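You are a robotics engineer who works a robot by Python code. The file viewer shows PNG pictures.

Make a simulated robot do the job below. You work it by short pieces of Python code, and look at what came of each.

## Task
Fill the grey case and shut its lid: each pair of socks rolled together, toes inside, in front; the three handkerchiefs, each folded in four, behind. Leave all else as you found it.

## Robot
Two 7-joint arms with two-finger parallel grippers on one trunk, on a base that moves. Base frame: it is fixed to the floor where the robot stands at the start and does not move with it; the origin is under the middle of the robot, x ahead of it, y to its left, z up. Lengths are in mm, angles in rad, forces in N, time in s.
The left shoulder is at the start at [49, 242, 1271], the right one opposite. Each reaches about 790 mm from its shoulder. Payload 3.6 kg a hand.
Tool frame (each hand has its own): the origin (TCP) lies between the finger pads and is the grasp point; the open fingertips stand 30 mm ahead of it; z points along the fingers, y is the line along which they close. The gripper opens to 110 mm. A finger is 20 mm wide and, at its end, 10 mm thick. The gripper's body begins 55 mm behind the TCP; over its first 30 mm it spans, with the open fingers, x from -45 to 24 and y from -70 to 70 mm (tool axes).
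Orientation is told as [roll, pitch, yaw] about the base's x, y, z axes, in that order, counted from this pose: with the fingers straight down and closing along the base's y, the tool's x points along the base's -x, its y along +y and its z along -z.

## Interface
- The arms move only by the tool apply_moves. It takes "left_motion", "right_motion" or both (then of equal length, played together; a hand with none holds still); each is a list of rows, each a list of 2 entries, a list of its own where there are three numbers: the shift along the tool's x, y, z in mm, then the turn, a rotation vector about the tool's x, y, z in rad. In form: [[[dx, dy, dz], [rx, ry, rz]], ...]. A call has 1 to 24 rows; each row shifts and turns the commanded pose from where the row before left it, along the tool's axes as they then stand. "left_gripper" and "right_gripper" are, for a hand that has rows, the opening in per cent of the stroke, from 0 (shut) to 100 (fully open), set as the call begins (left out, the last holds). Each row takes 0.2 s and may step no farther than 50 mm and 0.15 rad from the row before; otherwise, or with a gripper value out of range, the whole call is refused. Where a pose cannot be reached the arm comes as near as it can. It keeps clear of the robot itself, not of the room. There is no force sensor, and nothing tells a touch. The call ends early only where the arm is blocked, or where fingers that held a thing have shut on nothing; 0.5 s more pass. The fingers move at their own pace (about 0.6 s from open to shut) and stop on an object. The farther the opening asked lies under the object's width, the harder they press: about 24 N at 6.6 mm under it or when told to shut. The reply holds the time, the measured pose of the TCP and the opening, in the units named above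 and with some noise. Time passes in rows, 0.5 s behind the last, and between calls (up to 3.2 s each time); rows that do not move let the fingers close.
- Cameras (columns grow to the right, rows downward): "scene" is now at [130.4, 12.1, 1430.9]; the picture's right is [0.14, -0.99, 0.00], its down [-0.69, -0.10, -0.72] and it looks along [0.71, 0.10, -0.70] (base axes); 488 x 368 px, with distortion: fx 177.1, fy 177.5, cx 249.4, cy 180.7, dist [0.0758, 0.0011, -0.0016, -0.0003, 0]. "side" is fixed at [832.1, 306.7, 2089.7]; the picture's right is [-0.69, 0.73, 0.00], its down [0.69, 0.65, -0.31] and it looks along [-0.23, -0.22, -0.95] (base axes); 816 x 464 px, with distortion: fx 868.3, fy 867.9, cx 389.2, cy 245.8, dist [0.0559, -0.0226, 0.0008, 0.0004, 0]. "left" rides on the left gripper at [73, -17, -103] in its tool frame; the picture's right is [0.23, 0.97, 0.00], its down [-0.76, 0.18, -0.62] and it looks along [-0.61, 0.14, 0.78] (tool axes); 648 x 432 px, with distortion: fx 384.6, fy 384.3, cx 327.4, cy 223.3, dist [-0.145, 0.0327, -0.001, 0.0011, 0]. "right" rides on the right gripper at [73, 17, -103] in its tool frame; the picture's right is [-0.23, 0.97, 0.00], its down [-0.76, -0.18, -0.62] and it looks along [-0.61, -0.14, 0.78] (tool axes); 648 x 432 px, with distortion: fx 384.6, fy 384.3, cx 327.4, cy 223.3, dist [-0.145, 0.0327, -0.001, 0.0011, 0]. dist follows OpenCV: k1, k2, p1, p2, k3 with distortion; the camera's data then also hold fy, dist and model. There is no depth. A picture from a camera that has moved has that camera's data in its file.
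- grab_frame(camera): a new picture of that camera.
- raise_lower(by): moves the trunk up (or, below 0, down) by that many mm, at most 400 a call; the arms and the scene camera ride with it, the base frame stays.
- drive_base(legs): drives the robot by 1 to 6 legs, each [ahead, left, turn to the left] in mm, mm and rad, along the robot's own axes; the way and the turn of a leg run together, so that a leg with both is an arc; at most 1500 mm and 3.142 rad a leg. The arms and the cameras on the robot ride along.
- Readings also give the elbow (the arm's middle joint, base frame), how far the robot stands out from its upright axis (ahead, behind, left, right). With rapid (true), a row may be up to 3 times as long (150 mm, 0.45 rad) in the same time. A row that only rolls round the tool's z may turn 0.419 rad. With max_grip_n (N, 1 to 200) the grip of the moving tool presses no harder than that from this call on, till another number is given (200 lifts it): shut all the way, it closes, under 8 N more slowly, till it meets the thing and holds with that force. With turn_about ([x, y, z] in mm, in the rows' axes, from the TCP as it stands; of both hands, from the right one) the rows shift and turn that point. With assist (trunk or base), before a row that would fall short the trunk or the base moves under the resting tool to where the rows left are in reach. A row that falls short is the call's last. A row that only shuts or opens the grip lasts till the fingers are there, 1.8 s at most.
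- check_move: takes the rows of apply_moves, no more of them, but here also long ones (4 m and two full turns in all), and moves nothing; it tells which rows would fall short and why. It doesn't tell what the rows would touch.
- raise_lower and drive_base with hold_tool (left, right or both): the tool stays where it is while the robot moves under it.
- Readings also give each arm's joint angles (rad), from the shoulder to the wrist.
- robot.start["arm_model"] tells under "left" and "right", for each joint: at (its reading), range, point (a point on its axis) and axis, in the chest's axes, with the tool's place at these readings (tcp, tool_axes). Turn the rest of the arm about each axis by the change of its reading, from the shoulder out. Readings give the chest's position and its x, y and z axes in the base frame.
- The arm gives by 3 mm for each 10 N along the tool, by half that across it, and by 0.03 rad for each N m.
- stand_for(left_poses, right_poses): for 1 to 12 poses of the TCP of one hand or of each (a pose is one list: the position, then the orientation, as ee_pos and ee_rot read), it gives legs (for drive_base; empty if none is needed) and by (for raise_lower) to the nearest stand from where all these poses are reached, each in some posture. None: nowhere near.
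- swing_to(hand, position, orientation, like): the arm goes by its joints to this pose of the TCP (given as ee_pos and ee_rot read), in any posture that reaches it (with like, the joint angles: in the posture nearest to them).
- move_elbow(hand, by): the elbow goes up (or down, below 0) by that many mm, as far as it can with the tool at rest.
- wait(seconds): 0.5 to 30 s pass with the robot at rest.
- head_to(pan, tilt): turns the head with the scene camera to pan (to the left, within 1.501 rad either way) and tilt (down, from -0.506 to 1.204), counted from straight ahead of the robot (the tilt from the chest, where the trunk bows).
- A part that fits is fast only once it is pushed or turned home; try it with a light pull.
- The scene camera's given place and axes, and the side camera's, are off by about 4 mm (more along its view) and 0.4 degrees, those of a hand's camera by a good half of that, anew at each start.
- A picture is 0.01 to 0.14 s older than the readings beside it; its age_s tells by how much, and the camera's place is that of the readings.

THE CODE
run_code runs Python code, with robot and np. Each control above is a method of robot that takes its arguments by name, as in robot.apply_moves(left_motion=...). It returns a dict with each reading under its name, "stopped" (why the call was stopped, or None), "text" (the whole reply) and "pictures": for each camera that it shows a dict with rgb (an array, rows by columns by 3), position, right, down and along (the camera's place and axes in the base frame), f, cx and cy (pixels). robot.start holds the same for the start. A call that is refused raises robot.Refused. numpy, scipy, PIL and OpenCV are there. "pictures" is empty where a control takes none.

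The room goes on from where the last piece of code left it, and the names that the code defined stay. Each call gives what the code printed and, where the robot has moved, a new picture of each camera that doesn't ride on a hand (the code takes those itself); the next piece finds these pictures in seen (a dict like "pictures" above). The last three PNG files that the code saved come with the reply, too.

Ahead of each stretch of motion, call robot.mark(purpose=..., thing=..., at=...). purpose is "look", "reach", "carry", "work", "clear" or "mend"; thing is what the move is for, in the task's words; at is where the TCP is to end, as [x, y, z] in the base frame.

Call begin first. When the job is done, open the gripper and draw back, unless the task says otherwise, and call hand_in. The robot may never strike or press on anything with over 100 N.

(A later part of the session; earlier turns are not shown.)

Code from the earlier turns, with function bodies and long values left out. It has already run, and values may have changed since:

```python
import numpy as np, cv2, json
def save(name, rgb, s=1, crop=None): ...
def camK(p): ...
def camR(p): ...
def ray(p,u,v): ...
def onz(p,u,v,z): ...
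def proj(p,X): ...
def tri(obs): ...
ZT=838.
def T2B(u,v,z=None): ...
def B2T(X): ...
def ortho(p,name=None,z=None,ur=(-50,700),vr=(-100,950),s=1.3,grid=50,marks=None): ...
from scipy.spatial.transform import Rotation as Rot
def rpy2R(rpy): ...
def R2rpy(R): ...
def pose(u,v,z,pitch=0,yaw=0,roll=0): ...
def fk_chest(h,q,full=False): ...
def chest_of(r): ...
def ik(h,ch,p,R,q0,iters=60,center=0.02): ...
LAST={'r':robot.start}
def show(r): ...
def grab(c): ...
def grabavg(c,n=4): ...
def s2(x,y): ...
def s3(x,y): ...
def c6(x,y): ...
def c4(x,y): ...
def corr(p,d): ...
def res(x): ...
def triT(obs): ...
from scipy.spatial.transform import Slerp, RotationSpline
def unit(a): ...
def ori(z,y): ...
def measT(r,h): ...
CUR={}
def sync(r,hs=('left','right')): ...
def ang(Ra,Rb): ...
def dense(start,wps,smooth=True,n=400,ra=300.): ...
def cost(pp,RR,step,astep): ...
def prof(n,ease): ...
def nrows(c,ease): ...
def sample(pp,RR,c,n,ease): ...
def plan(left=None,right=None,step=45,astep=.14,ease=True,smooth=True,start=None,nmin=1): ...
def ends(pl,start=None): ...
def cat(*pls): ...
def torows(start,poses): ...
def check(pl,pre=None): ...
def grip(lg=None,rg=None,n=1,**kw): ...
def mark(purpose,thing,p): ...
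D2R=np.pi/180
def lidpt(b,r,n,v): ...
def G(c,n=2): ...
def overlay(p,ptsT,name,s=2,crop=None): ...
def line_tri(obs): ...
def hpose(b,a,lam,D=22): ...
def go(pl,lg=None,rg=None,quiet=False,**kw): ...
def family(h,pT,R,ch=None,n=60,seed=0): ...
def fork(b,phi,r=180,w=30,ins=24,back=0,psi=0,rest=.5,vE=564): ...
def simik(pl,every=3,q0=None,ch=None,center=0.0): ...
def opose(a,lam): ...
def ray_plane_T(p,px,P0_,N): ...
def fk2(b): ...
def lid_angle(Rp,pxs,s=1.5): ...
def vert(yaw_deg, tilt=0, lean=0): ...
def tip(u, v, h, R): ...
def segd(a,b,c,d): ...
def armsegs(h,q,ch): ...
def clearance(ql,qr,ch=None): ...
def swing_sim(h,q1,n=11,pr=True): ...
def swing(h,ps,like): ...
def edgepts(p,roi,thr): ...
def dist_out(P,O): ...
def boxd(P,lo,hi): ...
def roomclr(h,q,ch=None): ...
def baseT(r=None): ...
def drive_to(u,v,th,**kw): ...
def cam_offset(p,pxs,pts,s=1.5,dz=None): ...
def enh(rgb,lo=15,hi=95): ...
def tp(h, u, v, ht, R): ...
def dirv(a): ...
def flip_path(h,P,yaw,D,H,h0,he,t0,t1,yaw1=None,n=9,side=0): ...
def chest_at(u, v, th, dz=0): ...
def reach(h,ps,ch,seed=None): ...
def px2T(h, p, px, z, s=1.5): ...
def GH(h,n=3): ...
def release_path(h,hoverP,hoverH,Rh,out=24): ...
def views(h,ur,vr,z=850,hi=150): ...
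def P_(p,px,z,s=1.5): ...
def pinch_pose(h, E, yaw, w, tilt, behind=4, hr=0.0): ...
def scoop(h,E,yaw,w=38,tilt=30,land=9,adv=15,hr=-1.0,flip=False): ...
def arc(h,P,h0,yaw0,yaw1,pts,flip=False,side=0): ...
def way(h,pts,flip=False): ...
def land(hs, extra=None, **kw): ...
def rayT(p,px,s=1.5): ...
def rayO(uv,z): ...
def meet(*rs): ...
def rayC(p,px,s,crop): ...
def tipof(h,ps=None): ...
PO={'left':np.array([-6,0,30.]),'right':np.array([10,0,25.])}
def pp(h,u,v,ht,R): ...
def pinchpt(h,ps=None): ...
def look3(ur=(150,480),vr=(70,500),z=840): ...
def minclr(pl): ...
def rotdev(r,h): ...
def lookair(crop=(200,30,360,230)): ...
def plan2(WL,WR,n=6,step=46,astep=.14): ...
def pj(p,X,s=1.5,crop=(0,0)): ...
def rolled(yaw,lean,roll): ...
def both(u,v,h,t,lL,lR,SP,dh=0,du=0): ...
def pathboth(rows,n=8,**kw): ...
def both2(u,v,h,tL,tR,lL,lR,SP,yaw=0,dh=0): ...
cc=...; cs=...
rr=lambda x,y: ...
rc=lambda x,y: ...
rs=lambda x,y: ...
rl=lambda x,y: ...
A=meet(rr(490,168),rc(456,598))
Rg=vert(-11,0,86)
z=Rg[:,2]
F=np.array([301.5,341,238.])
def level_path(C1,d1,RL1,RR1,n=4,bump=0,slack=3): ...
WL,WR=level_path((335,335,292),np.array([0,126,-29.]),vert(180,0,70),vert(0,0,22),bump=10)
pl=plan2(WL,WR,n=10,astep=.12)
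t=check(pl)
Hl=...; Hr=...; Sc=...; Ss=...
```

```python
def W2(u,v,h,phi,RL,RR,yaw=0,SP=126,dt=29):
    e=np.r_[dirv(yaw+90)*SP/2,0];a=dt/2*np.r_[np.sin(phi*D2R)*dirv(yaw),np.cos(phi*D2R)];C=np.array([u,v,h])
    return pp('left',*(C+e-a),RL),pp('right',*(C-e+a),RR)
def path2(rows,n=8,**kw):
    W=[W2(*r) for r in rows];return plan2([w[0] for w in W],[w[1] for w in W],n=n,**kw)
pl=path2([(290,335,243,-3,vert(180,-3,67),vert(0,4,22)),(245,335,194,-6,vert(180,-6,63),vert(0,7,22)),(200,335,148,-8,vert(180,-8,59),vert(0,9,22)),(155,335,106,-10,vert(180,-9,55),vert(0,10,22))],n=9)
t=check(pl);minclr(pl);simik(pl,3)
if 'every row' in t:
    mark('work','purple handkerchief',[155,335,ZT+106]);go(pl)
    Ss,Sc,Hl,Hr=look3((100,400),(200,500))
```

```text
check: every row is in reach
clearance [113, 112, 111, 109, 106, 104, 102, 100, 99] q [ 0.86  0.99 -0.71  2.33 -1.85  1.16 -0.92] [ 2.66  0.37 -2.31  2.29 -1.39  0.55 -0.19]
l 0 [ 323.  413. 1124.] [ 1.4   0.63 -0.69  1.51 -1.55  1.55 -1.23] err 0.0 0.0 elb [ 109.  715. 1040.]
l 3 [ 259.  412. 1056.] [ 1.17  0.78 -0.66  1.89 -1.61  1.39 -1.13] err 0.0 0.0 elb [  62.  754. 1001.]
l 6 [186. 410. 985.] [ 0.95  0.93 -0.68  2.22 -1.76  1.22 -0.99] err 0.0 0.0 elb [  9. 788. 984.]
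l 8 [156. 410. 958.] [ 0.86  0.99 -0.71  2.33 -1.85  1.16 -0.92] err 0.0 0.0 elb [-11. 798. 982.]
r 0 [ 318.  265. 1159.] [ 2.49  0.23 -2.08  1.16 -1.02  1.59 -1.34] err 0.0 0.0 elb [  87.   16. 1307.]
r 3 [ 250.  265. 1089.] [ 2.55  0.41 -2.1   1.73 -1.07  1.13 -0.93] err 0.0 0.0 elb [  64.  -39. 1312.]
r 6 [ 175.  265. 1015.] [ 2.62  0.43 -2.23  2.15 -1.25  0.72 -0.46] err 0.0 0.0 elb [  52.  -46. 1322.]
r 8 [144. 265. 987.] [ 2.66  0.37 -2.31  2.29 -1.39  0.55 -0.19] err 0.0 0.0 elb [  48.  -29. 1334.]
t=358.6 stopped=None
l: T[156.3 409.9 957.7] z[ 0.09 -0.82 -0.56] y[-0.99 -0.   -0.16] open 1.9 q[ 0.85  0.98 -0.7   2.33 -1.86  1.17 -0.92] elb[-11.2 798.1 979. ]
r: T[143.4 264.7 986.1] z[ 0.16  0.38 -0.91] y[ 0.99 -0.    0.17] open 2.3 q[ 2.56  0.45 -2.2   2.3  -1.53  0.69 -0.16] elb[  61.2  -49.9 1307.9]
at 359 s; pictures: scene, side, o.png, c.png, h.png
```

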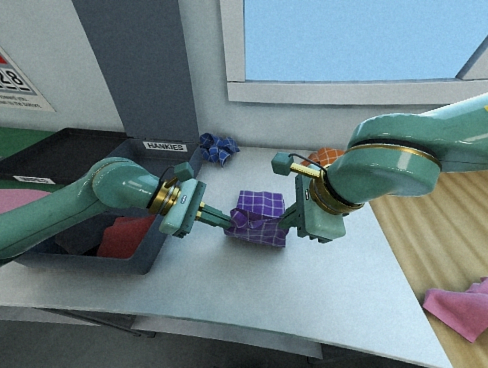

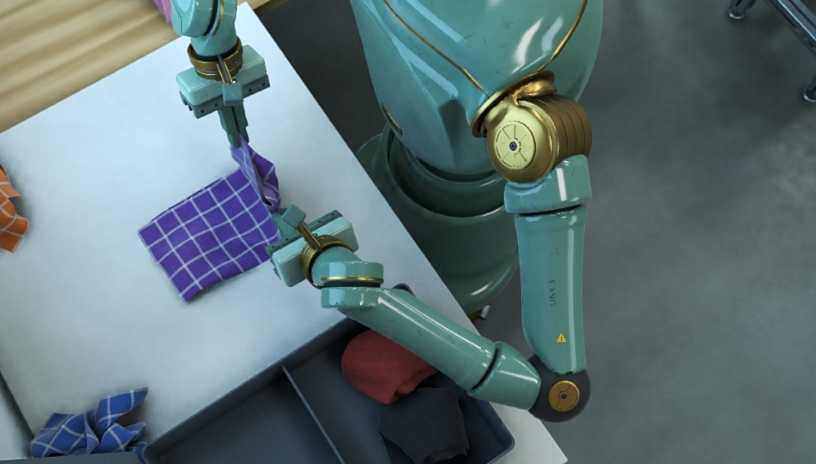

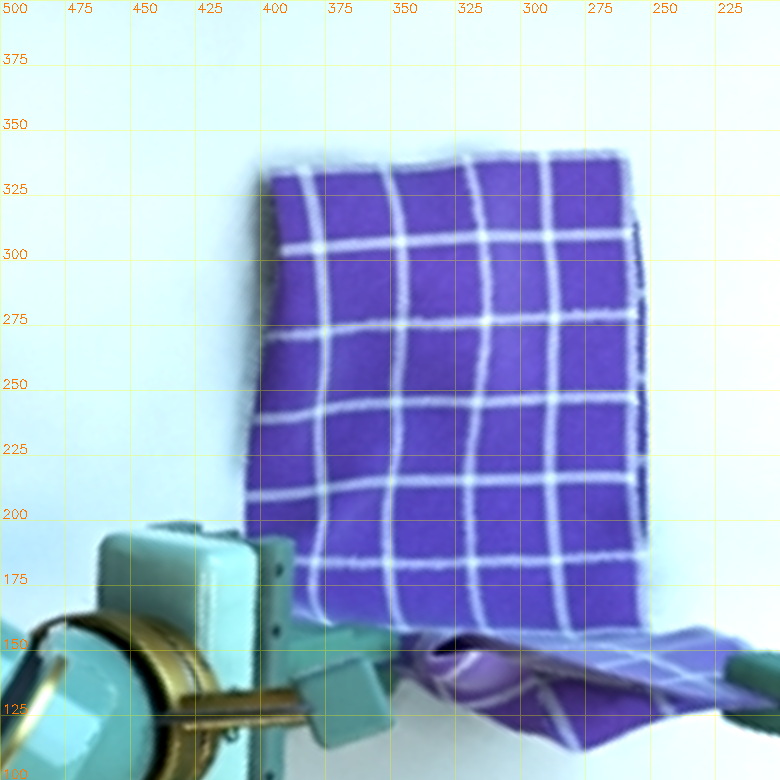

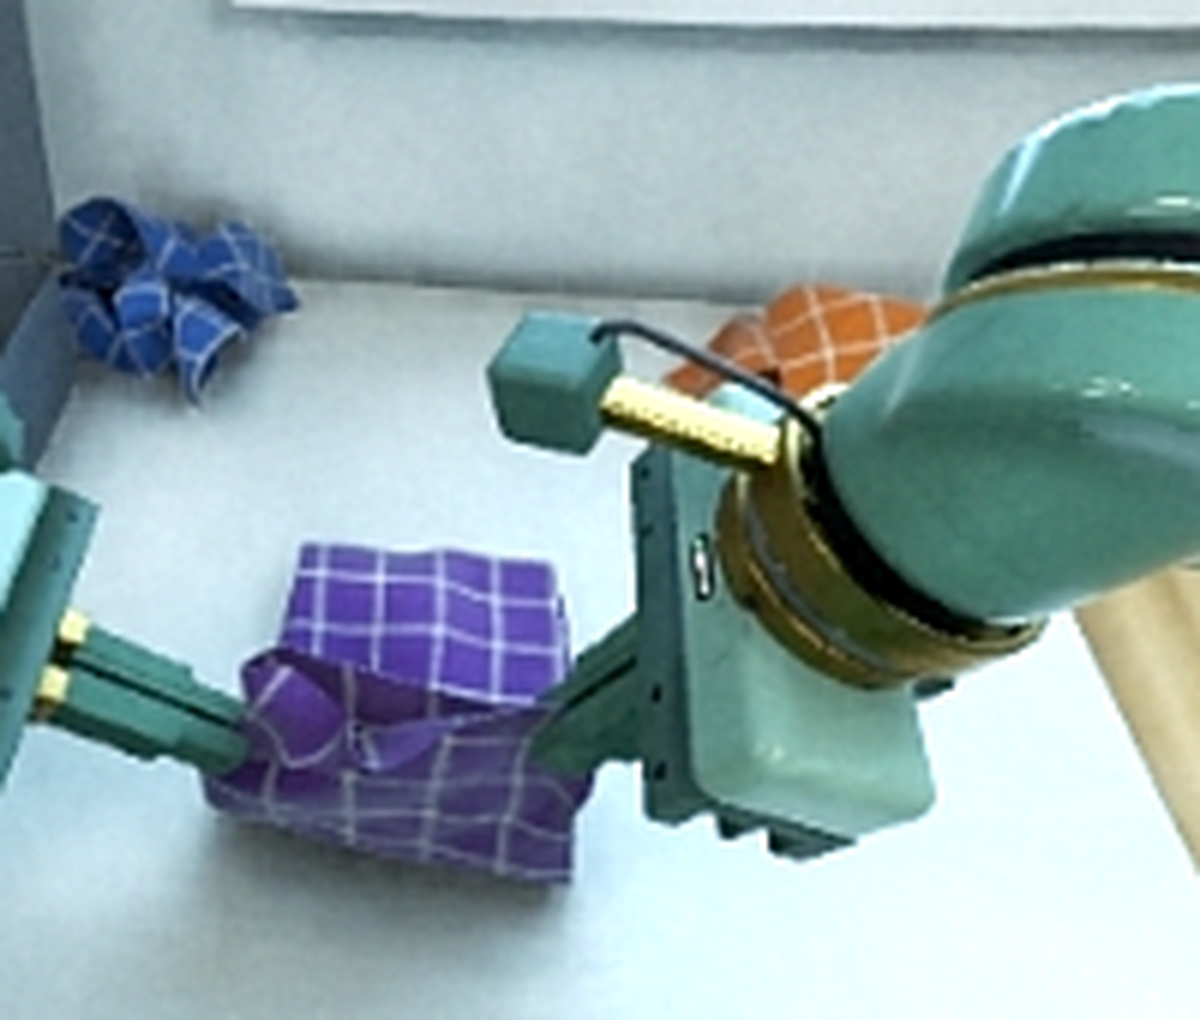

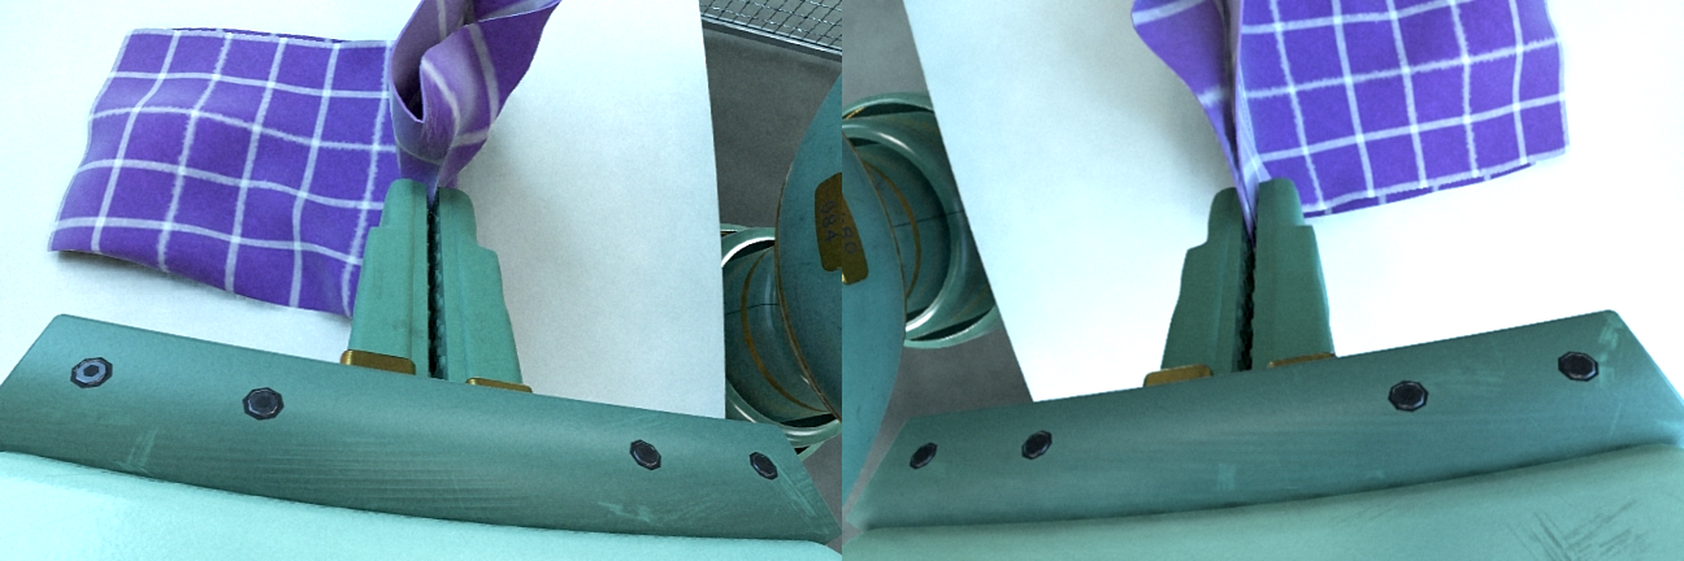

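```python
def sl(Ra,Rb,f):return Slerp([0,1],Rot.from_matrix([Ra,Rb]))(f).as_matrix()
RL0=CUR['left'][1];RL1=vert(268,36,0)
rows=[(196,335,100,12,sl(RL0,RL1,.22),vert(0,2,22),0),(240,334,81,38,sl(RL0,RL1,.5),vert(1,-8,22),1),(281,332,51,63,sl(RL0,RL1,.77),vert(2,-17,22),2),(314,331,22,104,RL1,vert(2,-24,22),2,125,31)]
pl=path2(rows,n=10,step=30)
t=check(pl);minclr(pl);simik(pl,2);print(tipof('left',pl['left'][-1]),tipof('right',pl['right'][-1]))
```

```text
check: every row is in reach
clearance [98, 97, 96, 95, 94, 92, 90, 89, 87, 86, 85, 83, 82, 82, 81, 80, 80, 80] q [ 1.19  0.57 -0.89  1.62 -2.16  1.71  0.3 ] [ 1.83  0.01 -2.18  0.63 -1.06  1.79 -1.69]
l 0 [160. 409. 958.] [ 0.87  0.97 -0.7   2.32 -1.87  1.19 -0.87] err 0.0 0.0 elb [ -8. 796. 979.]
l 2 [172. 409. 957.] [ 0.9   0.95 -0.72  2.29 -1.91  1.23 -0.75] err 0.0 0.0 elb [  1. 790. 978.]
l 4 [187. 408. 955.] [ 0.95  0.91 -0.74  2.24 -1.96  1.29 -0.6 ] err 0.0 0.0 elb [ 13. 782. 977.]
l 6 [206. 407. 950.] [ 1.    0.85 -0.77  2.17 -2.02  1.37 -0.4 ] err 0.0 0.0 elb [ 28. 770. 976.]
l 8 [228. 405. 940.] [ 1.05  0.79 -0.8   2.07 -2.07  1.46 -0.19] err 0.0 0.0 elb [ 45. 754. 976.]
l 10 [249. 402. 927.] [ 1.09  0.73 -0.83  1.96 -2.12  1.54 -0.02] err 0.0 0.0 elb [ 60. 738. 974.]
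l 12 [268. 400. 915.] [ 1.13  0.67 -0.86  1.84 -2.14  1.61  0.12] err 0.0 0.0 elb [ 73. 722. 974.]
l 14 [283. 399. 907.] [ 1.16  0.62 -0.88  1.74 -2.15  1.66  0.21] err 0.0 0.0 elb [ 84. 709. 976.]
l 16 [294. 398. 902.] [ 1.18  0.58 -0.89  1.65 -2.16  1.7   0.28] err 0.0 0.0 elb [ 91. 699. 977.]
l 17 [298. 398. 900.] [ 1.19  0.57 -0.89  1.62 -2.16  1.71  0.3 ] err 0.0 0.0 elb [ 94. 696. 978.]
r 0 [150. 265. 986.] [ 2.54  0.45 -2.2   2.26 -1.49  0.71 -0.22] err 0.0 0.0 elb [  65.  -51. 1304.]
r 2 [167. 265. 985.] [ 2.48  0.46 -2.18  2.17 -1.39  0.77 -0.38] err 0.0 0.0 elb [  74.  -54. 1291.]
r 4 [190. 265. 982.] [ 2.41  0.46 -2.15  2.04 -1.29  0.86 -0.56] err 0.0 0.0 elb [  86.  -54. 1274.]
r 6 [219. 264. 974.] [ 2.31  0.44 -2.12  1.87 -1.19  0.98 -0.77] err 0.0 0.0 elb [ 102.  -47. 1252.]
r 8 [251. 264. 959.] [ 2.21  0.39 -2.1   1.65 -1.12  1.13 -0.99] err 0.0 0.0 elb [ 119.  -32. 1226.]
r 10 [281. 263. 940.] [ 2.11  0.31 -2.1   1.41 -1.07  1.29 -1.18] err 0.0 0.0 elb [ 135.  -10. 1200.]
r 12 [305. 262. 920.] [ 2.01  0.22 -2.11  1.16 -1.05  1.45 -1.35] err 0.0 0.0 elb [ 147.   17. 1173.]
r 14 [323. 262. 902.] [ 1.93  0.14 -2.13  0.95 -1.04  1.58 -1.49] err 0.0 0.0 elb [ 154.   43. 1149.]
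r 16 [335. 262. 888.] [ 1.86  0.05 -2.16  0.73 -1.05  1.72 -1.62] err 0.0 0.0 elb [ 156.   69. 1126.]
r 17 [339. 262. 883.] [ 1.83  0.01 -2.18  0.63 -1.06  1.79 -1.69] err 0.0 0.0 elb [ 156.   82. 1115.]
[296.78835941 392.93705278  25.74978938] [331.21164059 269.06294722  18.25021062]
at 359 s; pictures: scene, side
```

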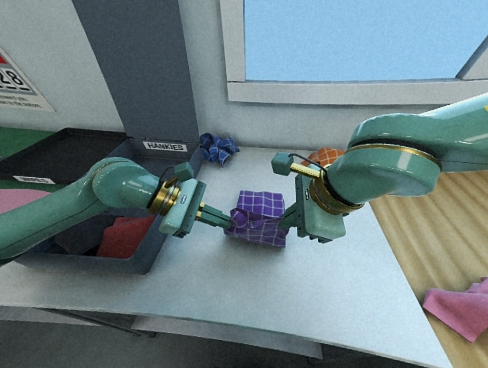

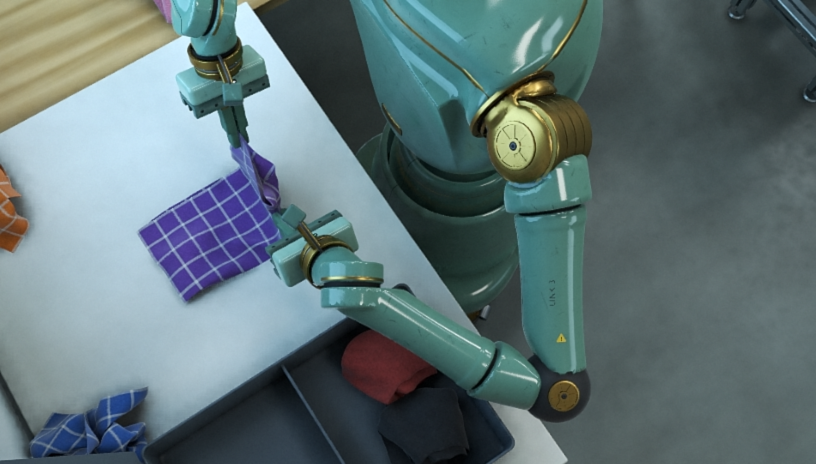

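```python
mark('work','purple handkerchief',[314,331,ZT+22])
r=robot.move_elbow(hand='left',by=70);LAST['r']=r;show(r)
rows[-1]=(314,331,22,104,RL1,vert(2,-22,22),2,125,31)
pl=path2(rows,n=10,step=32,astep=.145)
t=check(pl);simik(pl,4)
```

```text
t=359.8 stopped=None
l: T[156.1 409.1 958.1] z[ 0.09 -0.82 -0.57] y[-0.99  0.   -0.15] open 1.9 q[ 1.28  1.13 -1.21  2.33 -1.64  0.85 -0.86] elb[   1.1  819.4 1051.9]
r: T[143.5 264.6 986.4] z[ 0.16  0.38 -0.91] y[ 0.99 -0.    0.17] open 2.3 q[ 2.56  0.45 -2.2   2.29 -1.53  0.69 -0.16] elb[  61.5  -50.2 1309.1]
check: every row is in reach
l 0 [160. 409. 958.] [ 1.29  1.12 -1.21  2.32 -1.66  0.86 -0.8 ] err 0.0 0.0 elb [   4.  818. 1052.]
l 4 [190. 408. 954.] [ 1.35  1.05 -1.23  2.23 -1.73  0.95 -0.48] err 0.0 0.0 elb [  24.  805. 1051.]
l 8 [233. 404. 937.] [ 1.41  0.91 -1.27  2.04 -1.8   1.12 -0.02] err 0.0 0.0 elb [  59.  777. 1049.]
l 12 [275. 399. 912.] [ 1.45  0.77 -1.31  1.79 -1.8   1.27  0.28] err 0.0 0.0 elb [  89.  744. 1045.]
l 16 [298. 398. 900.] [ 1.47  0.68 -1.32  1.62 -1.77  1.36  0.42] err 0.0 0.0 elb [ 105.  721. 1044.]
r 0 [151. 265. 986.] [ 2.53  0.45 -2.2   2.26 -1.48  0.71 -0.23] err 0.0 0.0 elb [  65.  -51. 1304.]
r 4 [194. 265. 981.] [ 2.39  0.46 -2.15  2.02 -1.28  0.87 -0.59] err 0.0 0.0 elb [  87.  -53. 1272.]
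r 8 [259. 264. 954.] [ 2.18  0.37 -2.1   1.58 -1.1   1.17 -1.04] err 0.0 0.0 elb [ 123.  -26. 1219.]
r 12 [312. 262. 913.] [ 1.98  0.19 -2.12  1.09 -1.05  1.48 -1.4 ] err 0.0 0.0 elb [ 149.   26. 1165.]
r 16 [339. 262. 883.] [ 1.85  0.05 -2.16  0.71 -1.06  1.7  -1.63] err 0.0 0.0 elb [ 156.   71. 1122.]
at 360 s; pictures: scene, side
```

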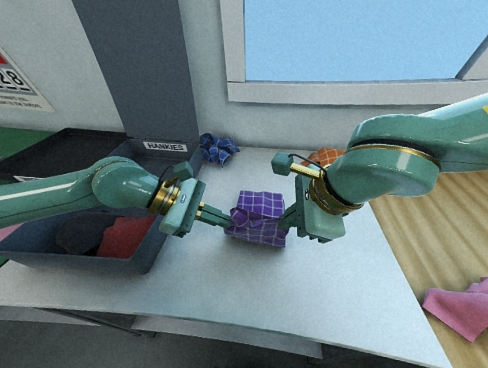

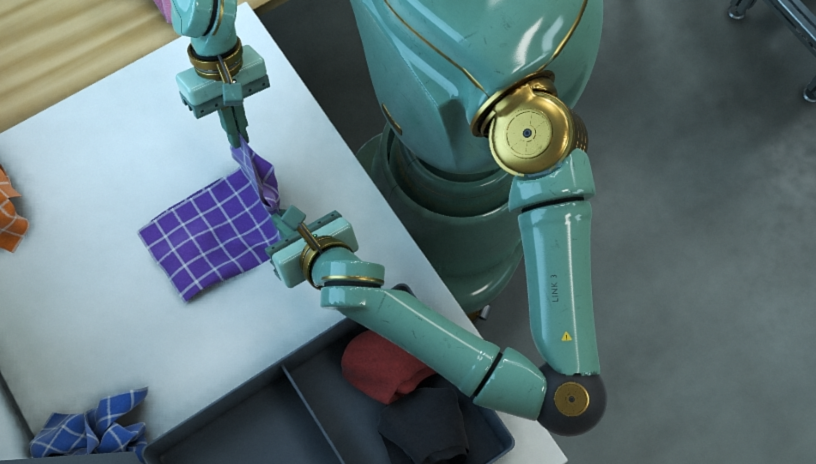

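```python
if 'every row' in t:
    go(pl)
    Ss,Sc,Hl,Hr=look3((130,430),(200,500))
```

```text
t=364.0 stopped=None
l: T[299.  397.5 899.3] z[-0.02 -0.59 -0.81] y[-0.03 -0.81  0.59] open 1.9 q[ 1.48  0.69 -1.33  1.62 -1.77  1.36  0.43] elb[ 106.5  721.9 1044.9]
r: T[338.3 262.2 883.2] z[-0.35  0.36 -0.86] y[ 0.93  0.03 -0.37] open 2.3 q[ 1.85  0.06 -2.13  0.74 -1.09  1.69 -1.6 ] elb[ 156.1   66.7 1123.1]
at 364 s; pictures: scene, side, o.png, c.png, h.png
```

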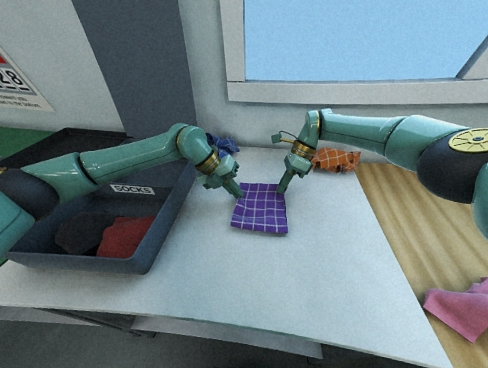

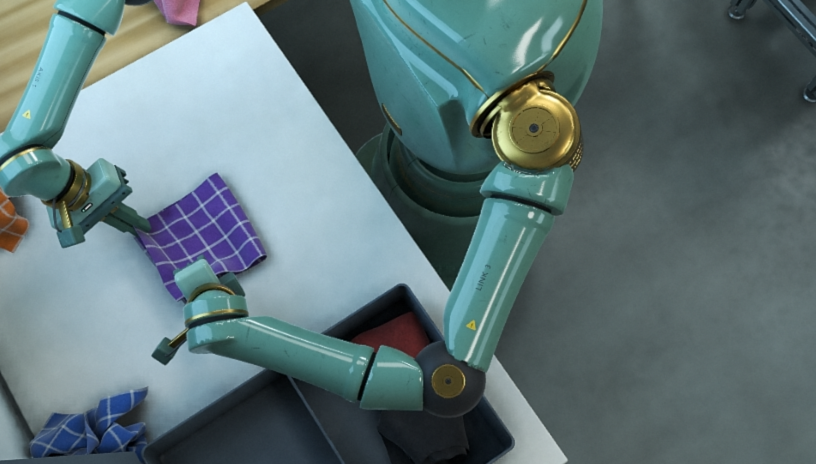

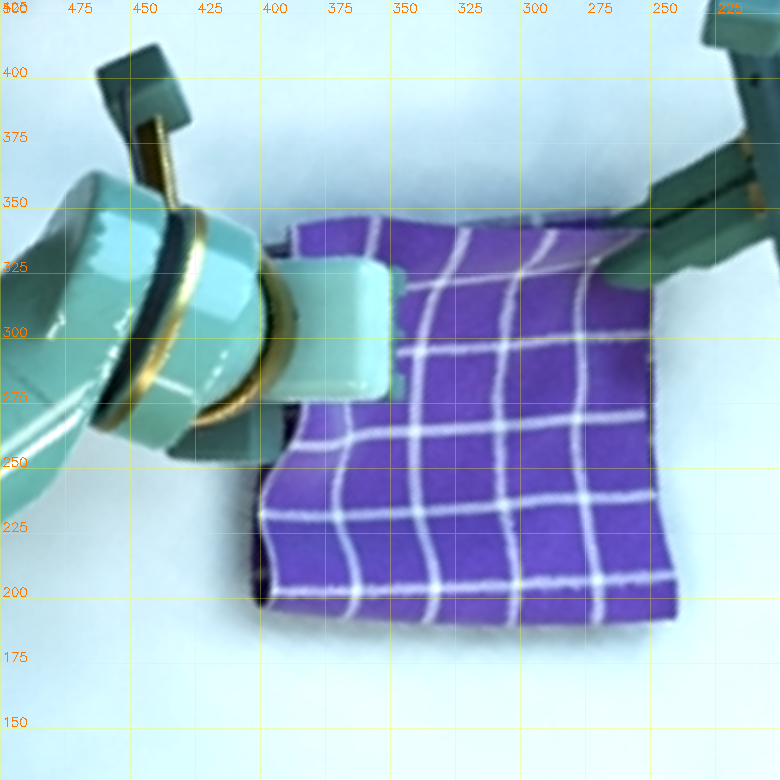

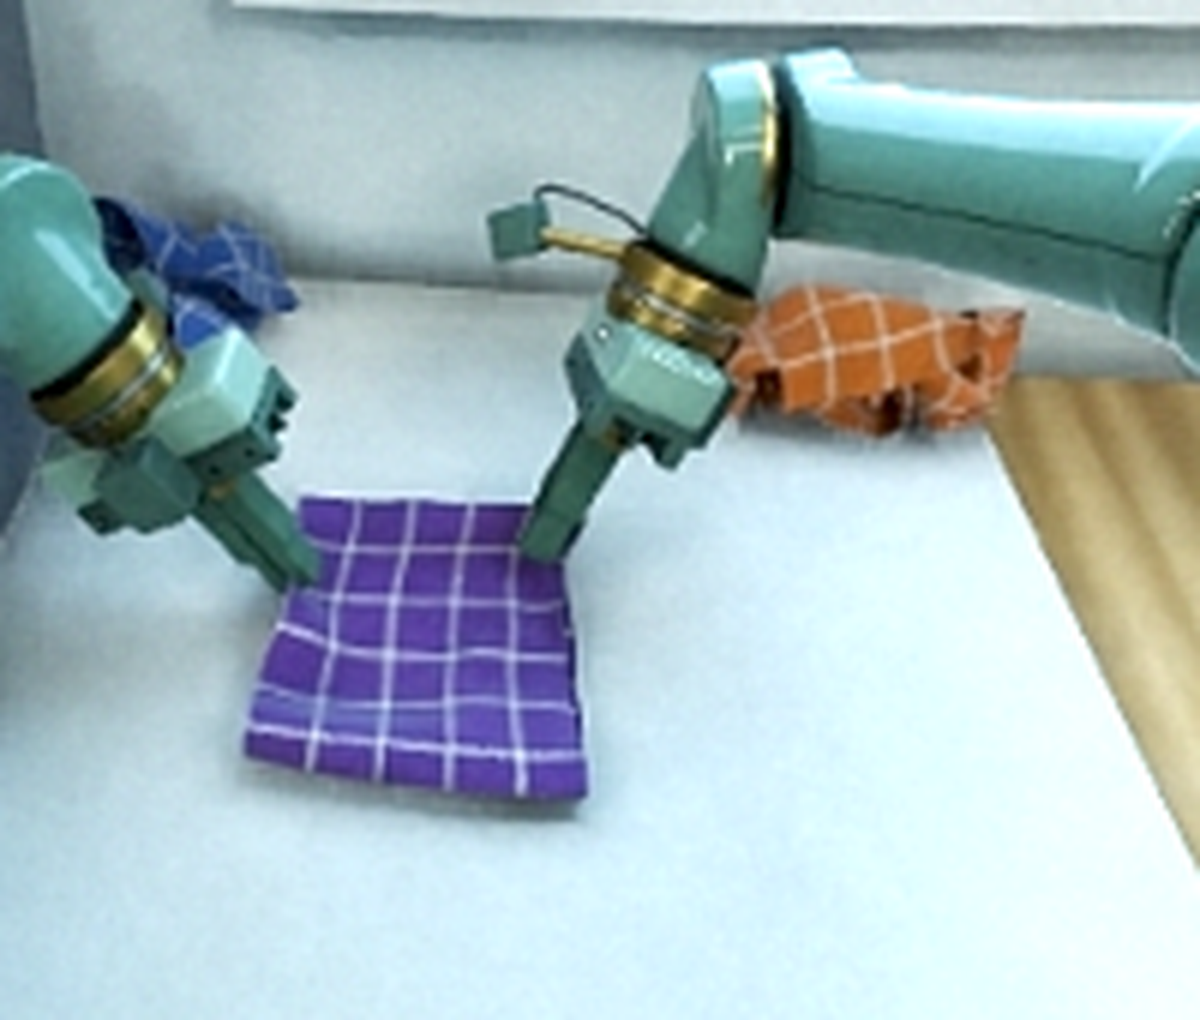

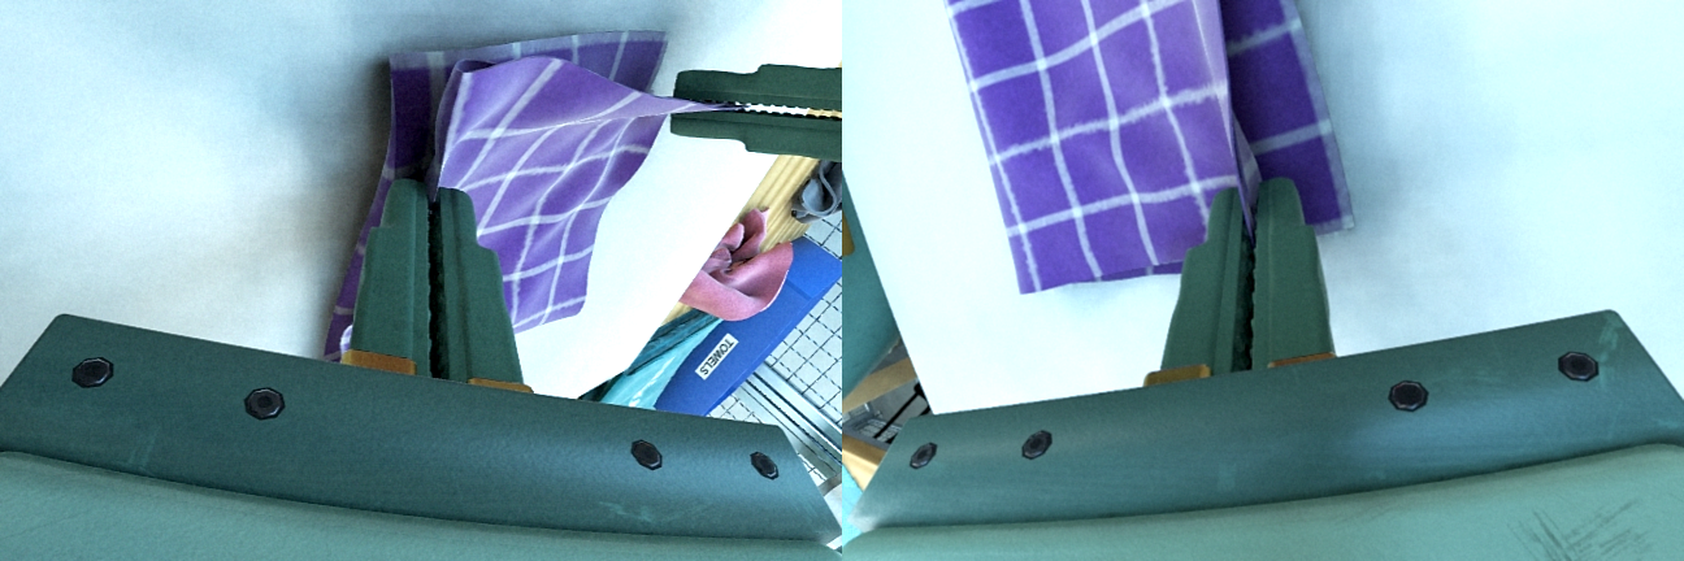

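```python
print('lower right corner',P_(Hr,(1353-842,228),840,1.3),P_(Hl,(666,33),840,1.3),meet(rayT(Hr,(1353-842,228),1.3),rayT(Hl,(666,33),1.3)))
print('lower tube corner',P_(Hl,(390,55),848,1.3),P_(Hl,(390,55),858,1.3))
cc=(190,100,390,270)
print('spine r',meet(rayO((192,240),840),rayT(Hr,(1020-842,294),1.3)),meet(rayO((192,240),840),rayC(Sc,(588,795),6,cc)))
for o,c in[((207,270),(521,752)),((204,334),(383,742)),((238,276),(512,708)),((269,278),(511,657)),((300,277),(511,602)),((324,300),(462,549))]:print(o,meet(rayO(o,840),rayC(Sc,c,6,cc)))
save('l.png',enh(Hl['rgb'],10,200),3,(220,0,600,300))
```

```text
lower right corner [350.18261766 258.8504863  840.        ] [351.49970231 258.95169552 840.        ] (array([350.9, 259. ,   2.3]), [0.6, 0.6])
lower tube corner [338.45717209 404.37897372 848.        ] [341.522458   411.25155281 858.        ]
spine r (array([192.8, 246.5,  17.3]), [0.7, 0.7]) (array([192.4, 247.7,  16. ]), [1.0, 1.0])
(207, 270) (array([207.7, 278.1,  19.4]), [0.2, 0.2])
(204, 334) (array([204.9, 340.9,  19.8]), [0.2, 0.2])
(238, 276) (array([237.7, 280.8,  10.1]), [1.2, 1.2])
(269, 278) (array([268.6, 281.8,   8.5]), [0.9, 0.9])
(300, 277) (array([299.4, 282.9,  13.9]), [0.6, 0.6])
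(324, 300) (array([322.7, 310.4,  25.6]), [0.3, 0.3])
at 364 s; pictures: l.png
```

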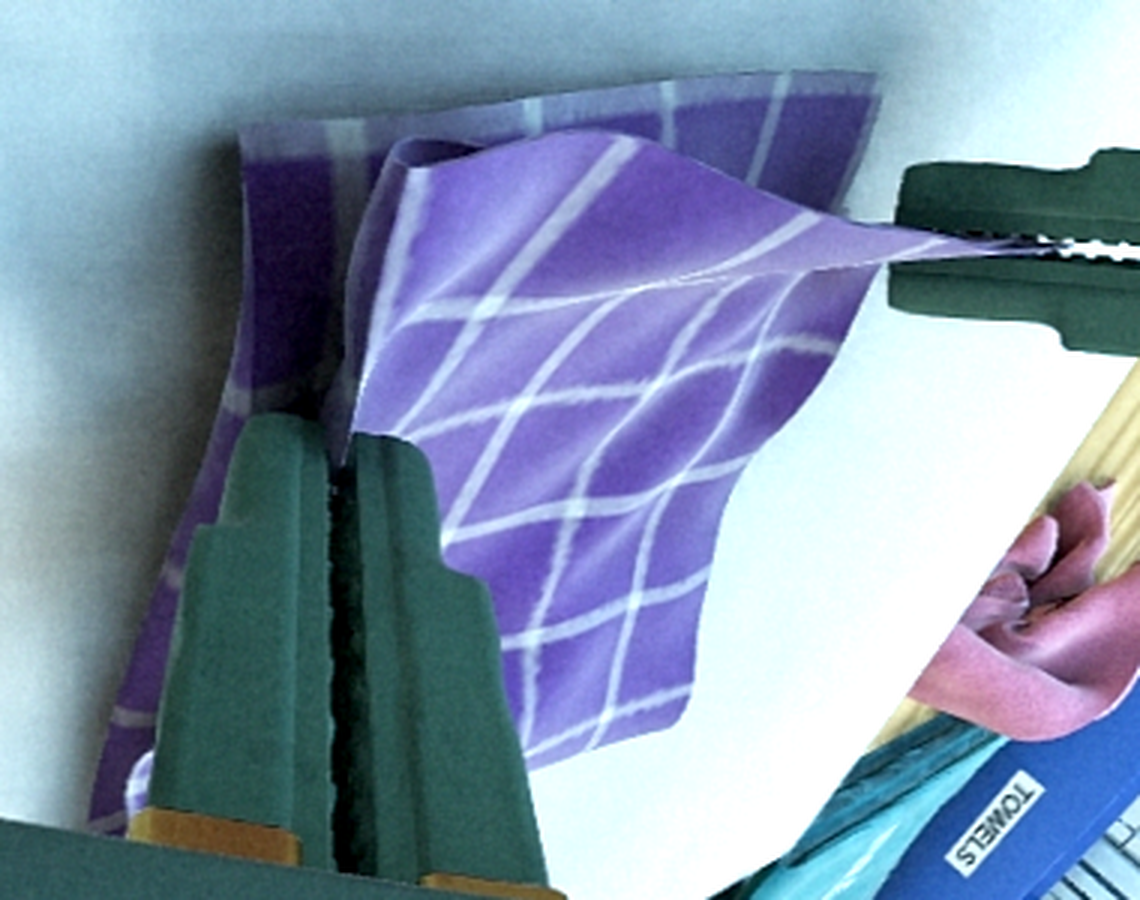

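```python
for px in[(240,125),(232,400),(170,575),(125,715),(100,825)]:print(px,[P_(Hl,(220*3+px[0],px[1]),ZT+h,3).round()[:2] for h in(6,14)])
Hr=GH('right',3);save('r.png',enh(Hr['rgb'],10,200),3,(60,0,440,280))
Sc=G('scene',6);save('c.png',enh(Sc['rgb'],10,200),12,(220,170,305,245))
Ss=G('side',5);save('s.png',enh(Ss['rgb'],5,170),7,(125,160,285,315))
```

```text
(240, 125) [array([337., 402.]), array([340., 407.])]
(232, 400) [array([300., 396.]), array([305., 402.])]
(170, 575) [array([272., 402.]), array([279., 407.])]
(125, 715) [array([245., 407.]), array([254., 412.])]
(100, 825) [array([219., 409.]), array([230., 414.])]
at 364 s; pictures: r.png, c.png, s.png
```

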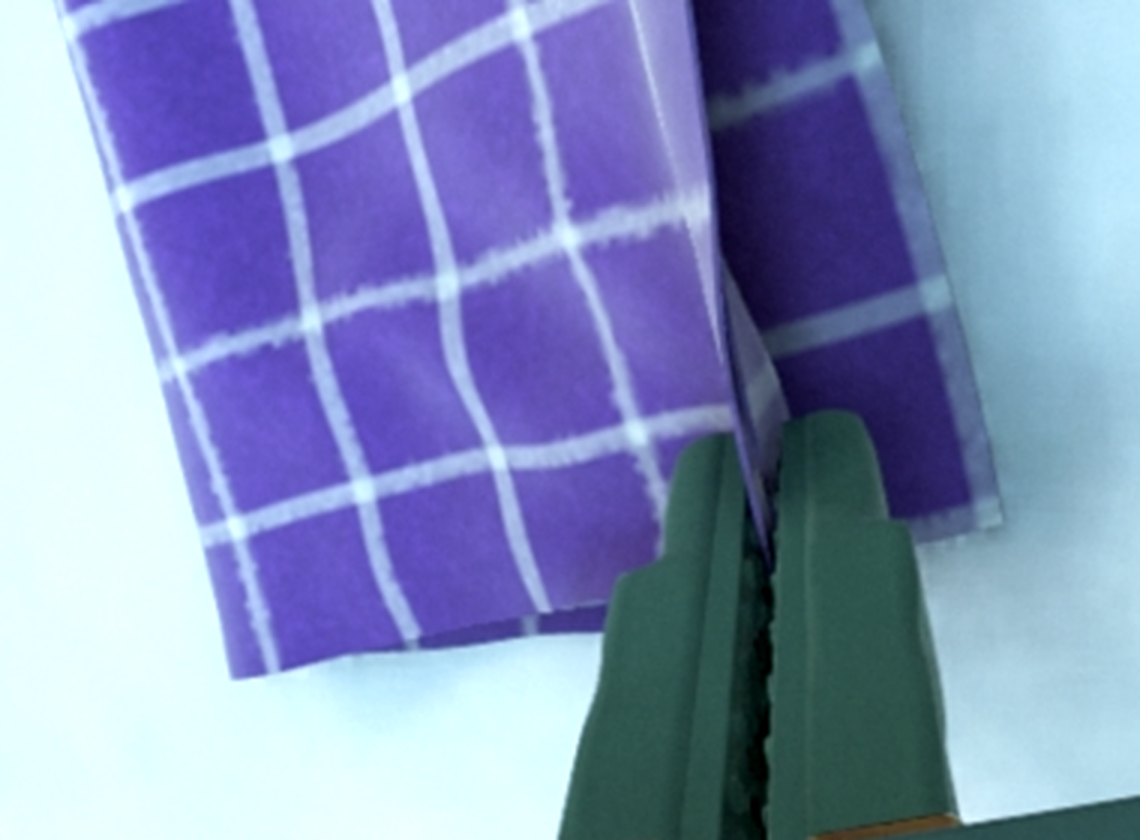

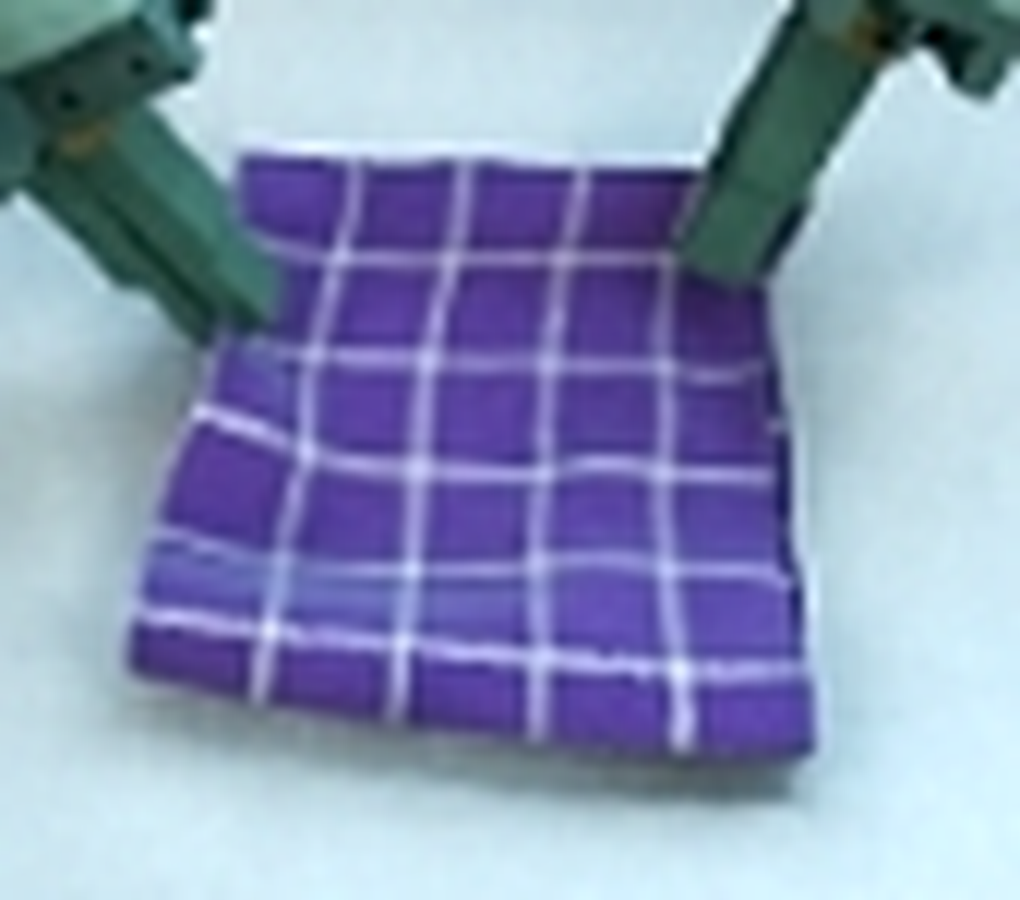

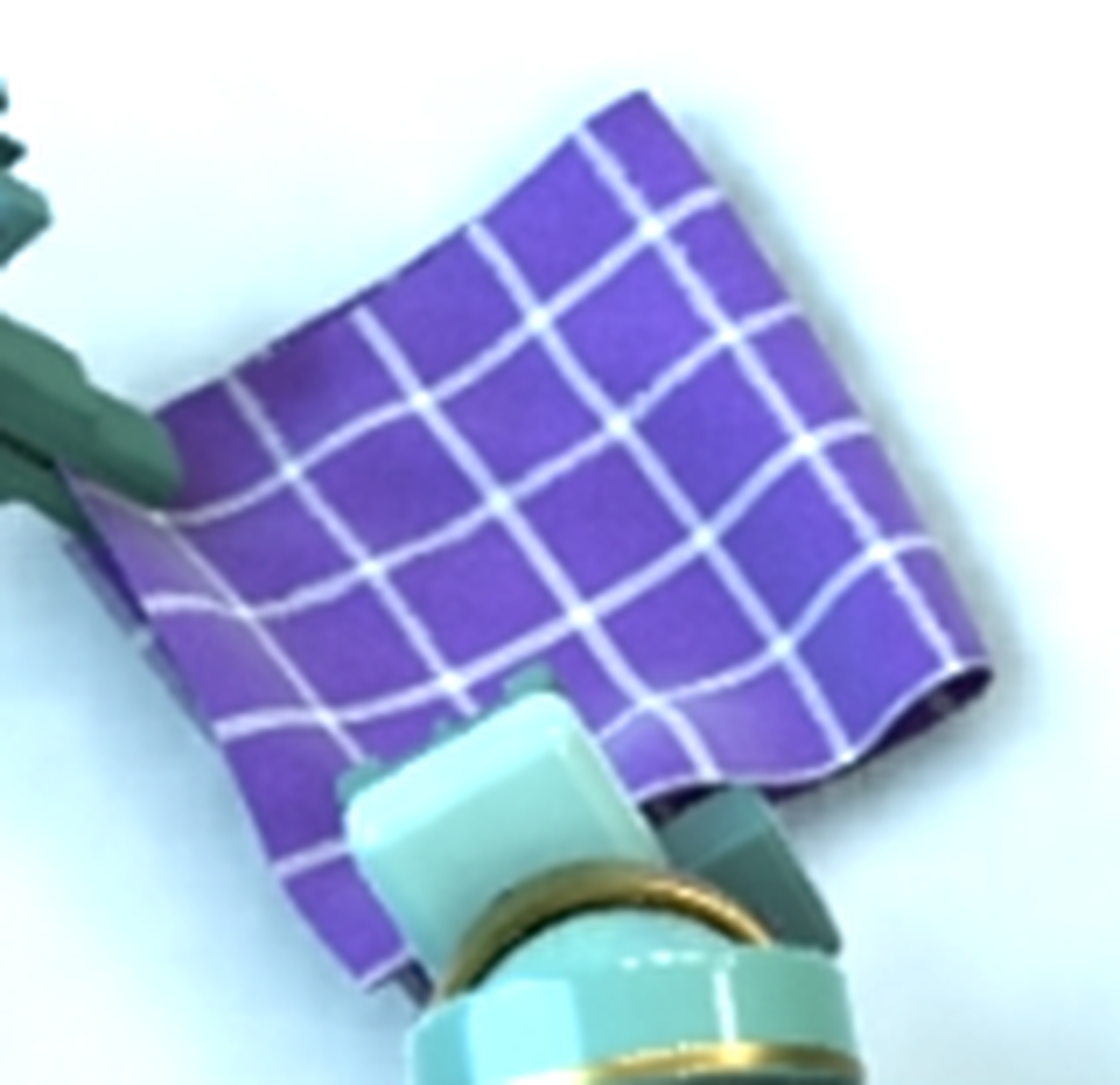

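```python
pL,RL=CUR['left'];pR,RR=CUR['right']
WL=[(pL-26*RL[:,2],RL),tp('left',275,415,85,vert(235,14,8)),tp('left',205,335,78,vert(180,-3,3))]
WR=[(pR-34*RR[:,2],RR),tp('right',335,215,90,vert(3,-10,28)),tp('right',275,140,105,vert(5,0,40))]
pl=plan(left=WL,right=WR,step=40)
for h in pl:pl[h]=[CUR[h]]+pl[h]
t=check(pl);minclr(pl)
if 'every row' in t:
    mark('clear','purple handkerchief',[205,335,ZT+78]);go(pl,lg=20,rg=20)
    Ss,Sc,Hl,Hr=look3((130,430),(200,500))
```

```text
check: every row is in reach
clearance [79, 97, 103, 108, 114, 121, 128, 136, 143, 145, 145, 143, 139, 133, 130] q [ 1.96  0.33 -1.67  1.86 -2.    1.72 -0.56] [ 2.09  0.88 -2.01  1.67 -1.06  1.18 -1.53]
t=367.9 stopped=None
l: T[204.4 323.8 957.8] z[ 0.06 -0.05 -1.  ] y[-1.   -0.   -0.06] open 19.9 q[ 1.96  0.34 -1.67  1.87 -2.    1.72 -0.55] elb[ 154.   620.3 1168. ]
r: T[272.5 124.7 967.4] z[-0.05  0.64 -0.77] y[1.   0.08 0.  ] open 20.3 q[ 2.1   0.88 -2.02  1.68 -1.05  1.17 -1.53] elb[  50.2 -160.  1172.9]
at 368 s; pictures: scene, side, o.png, c.png, h.png
```

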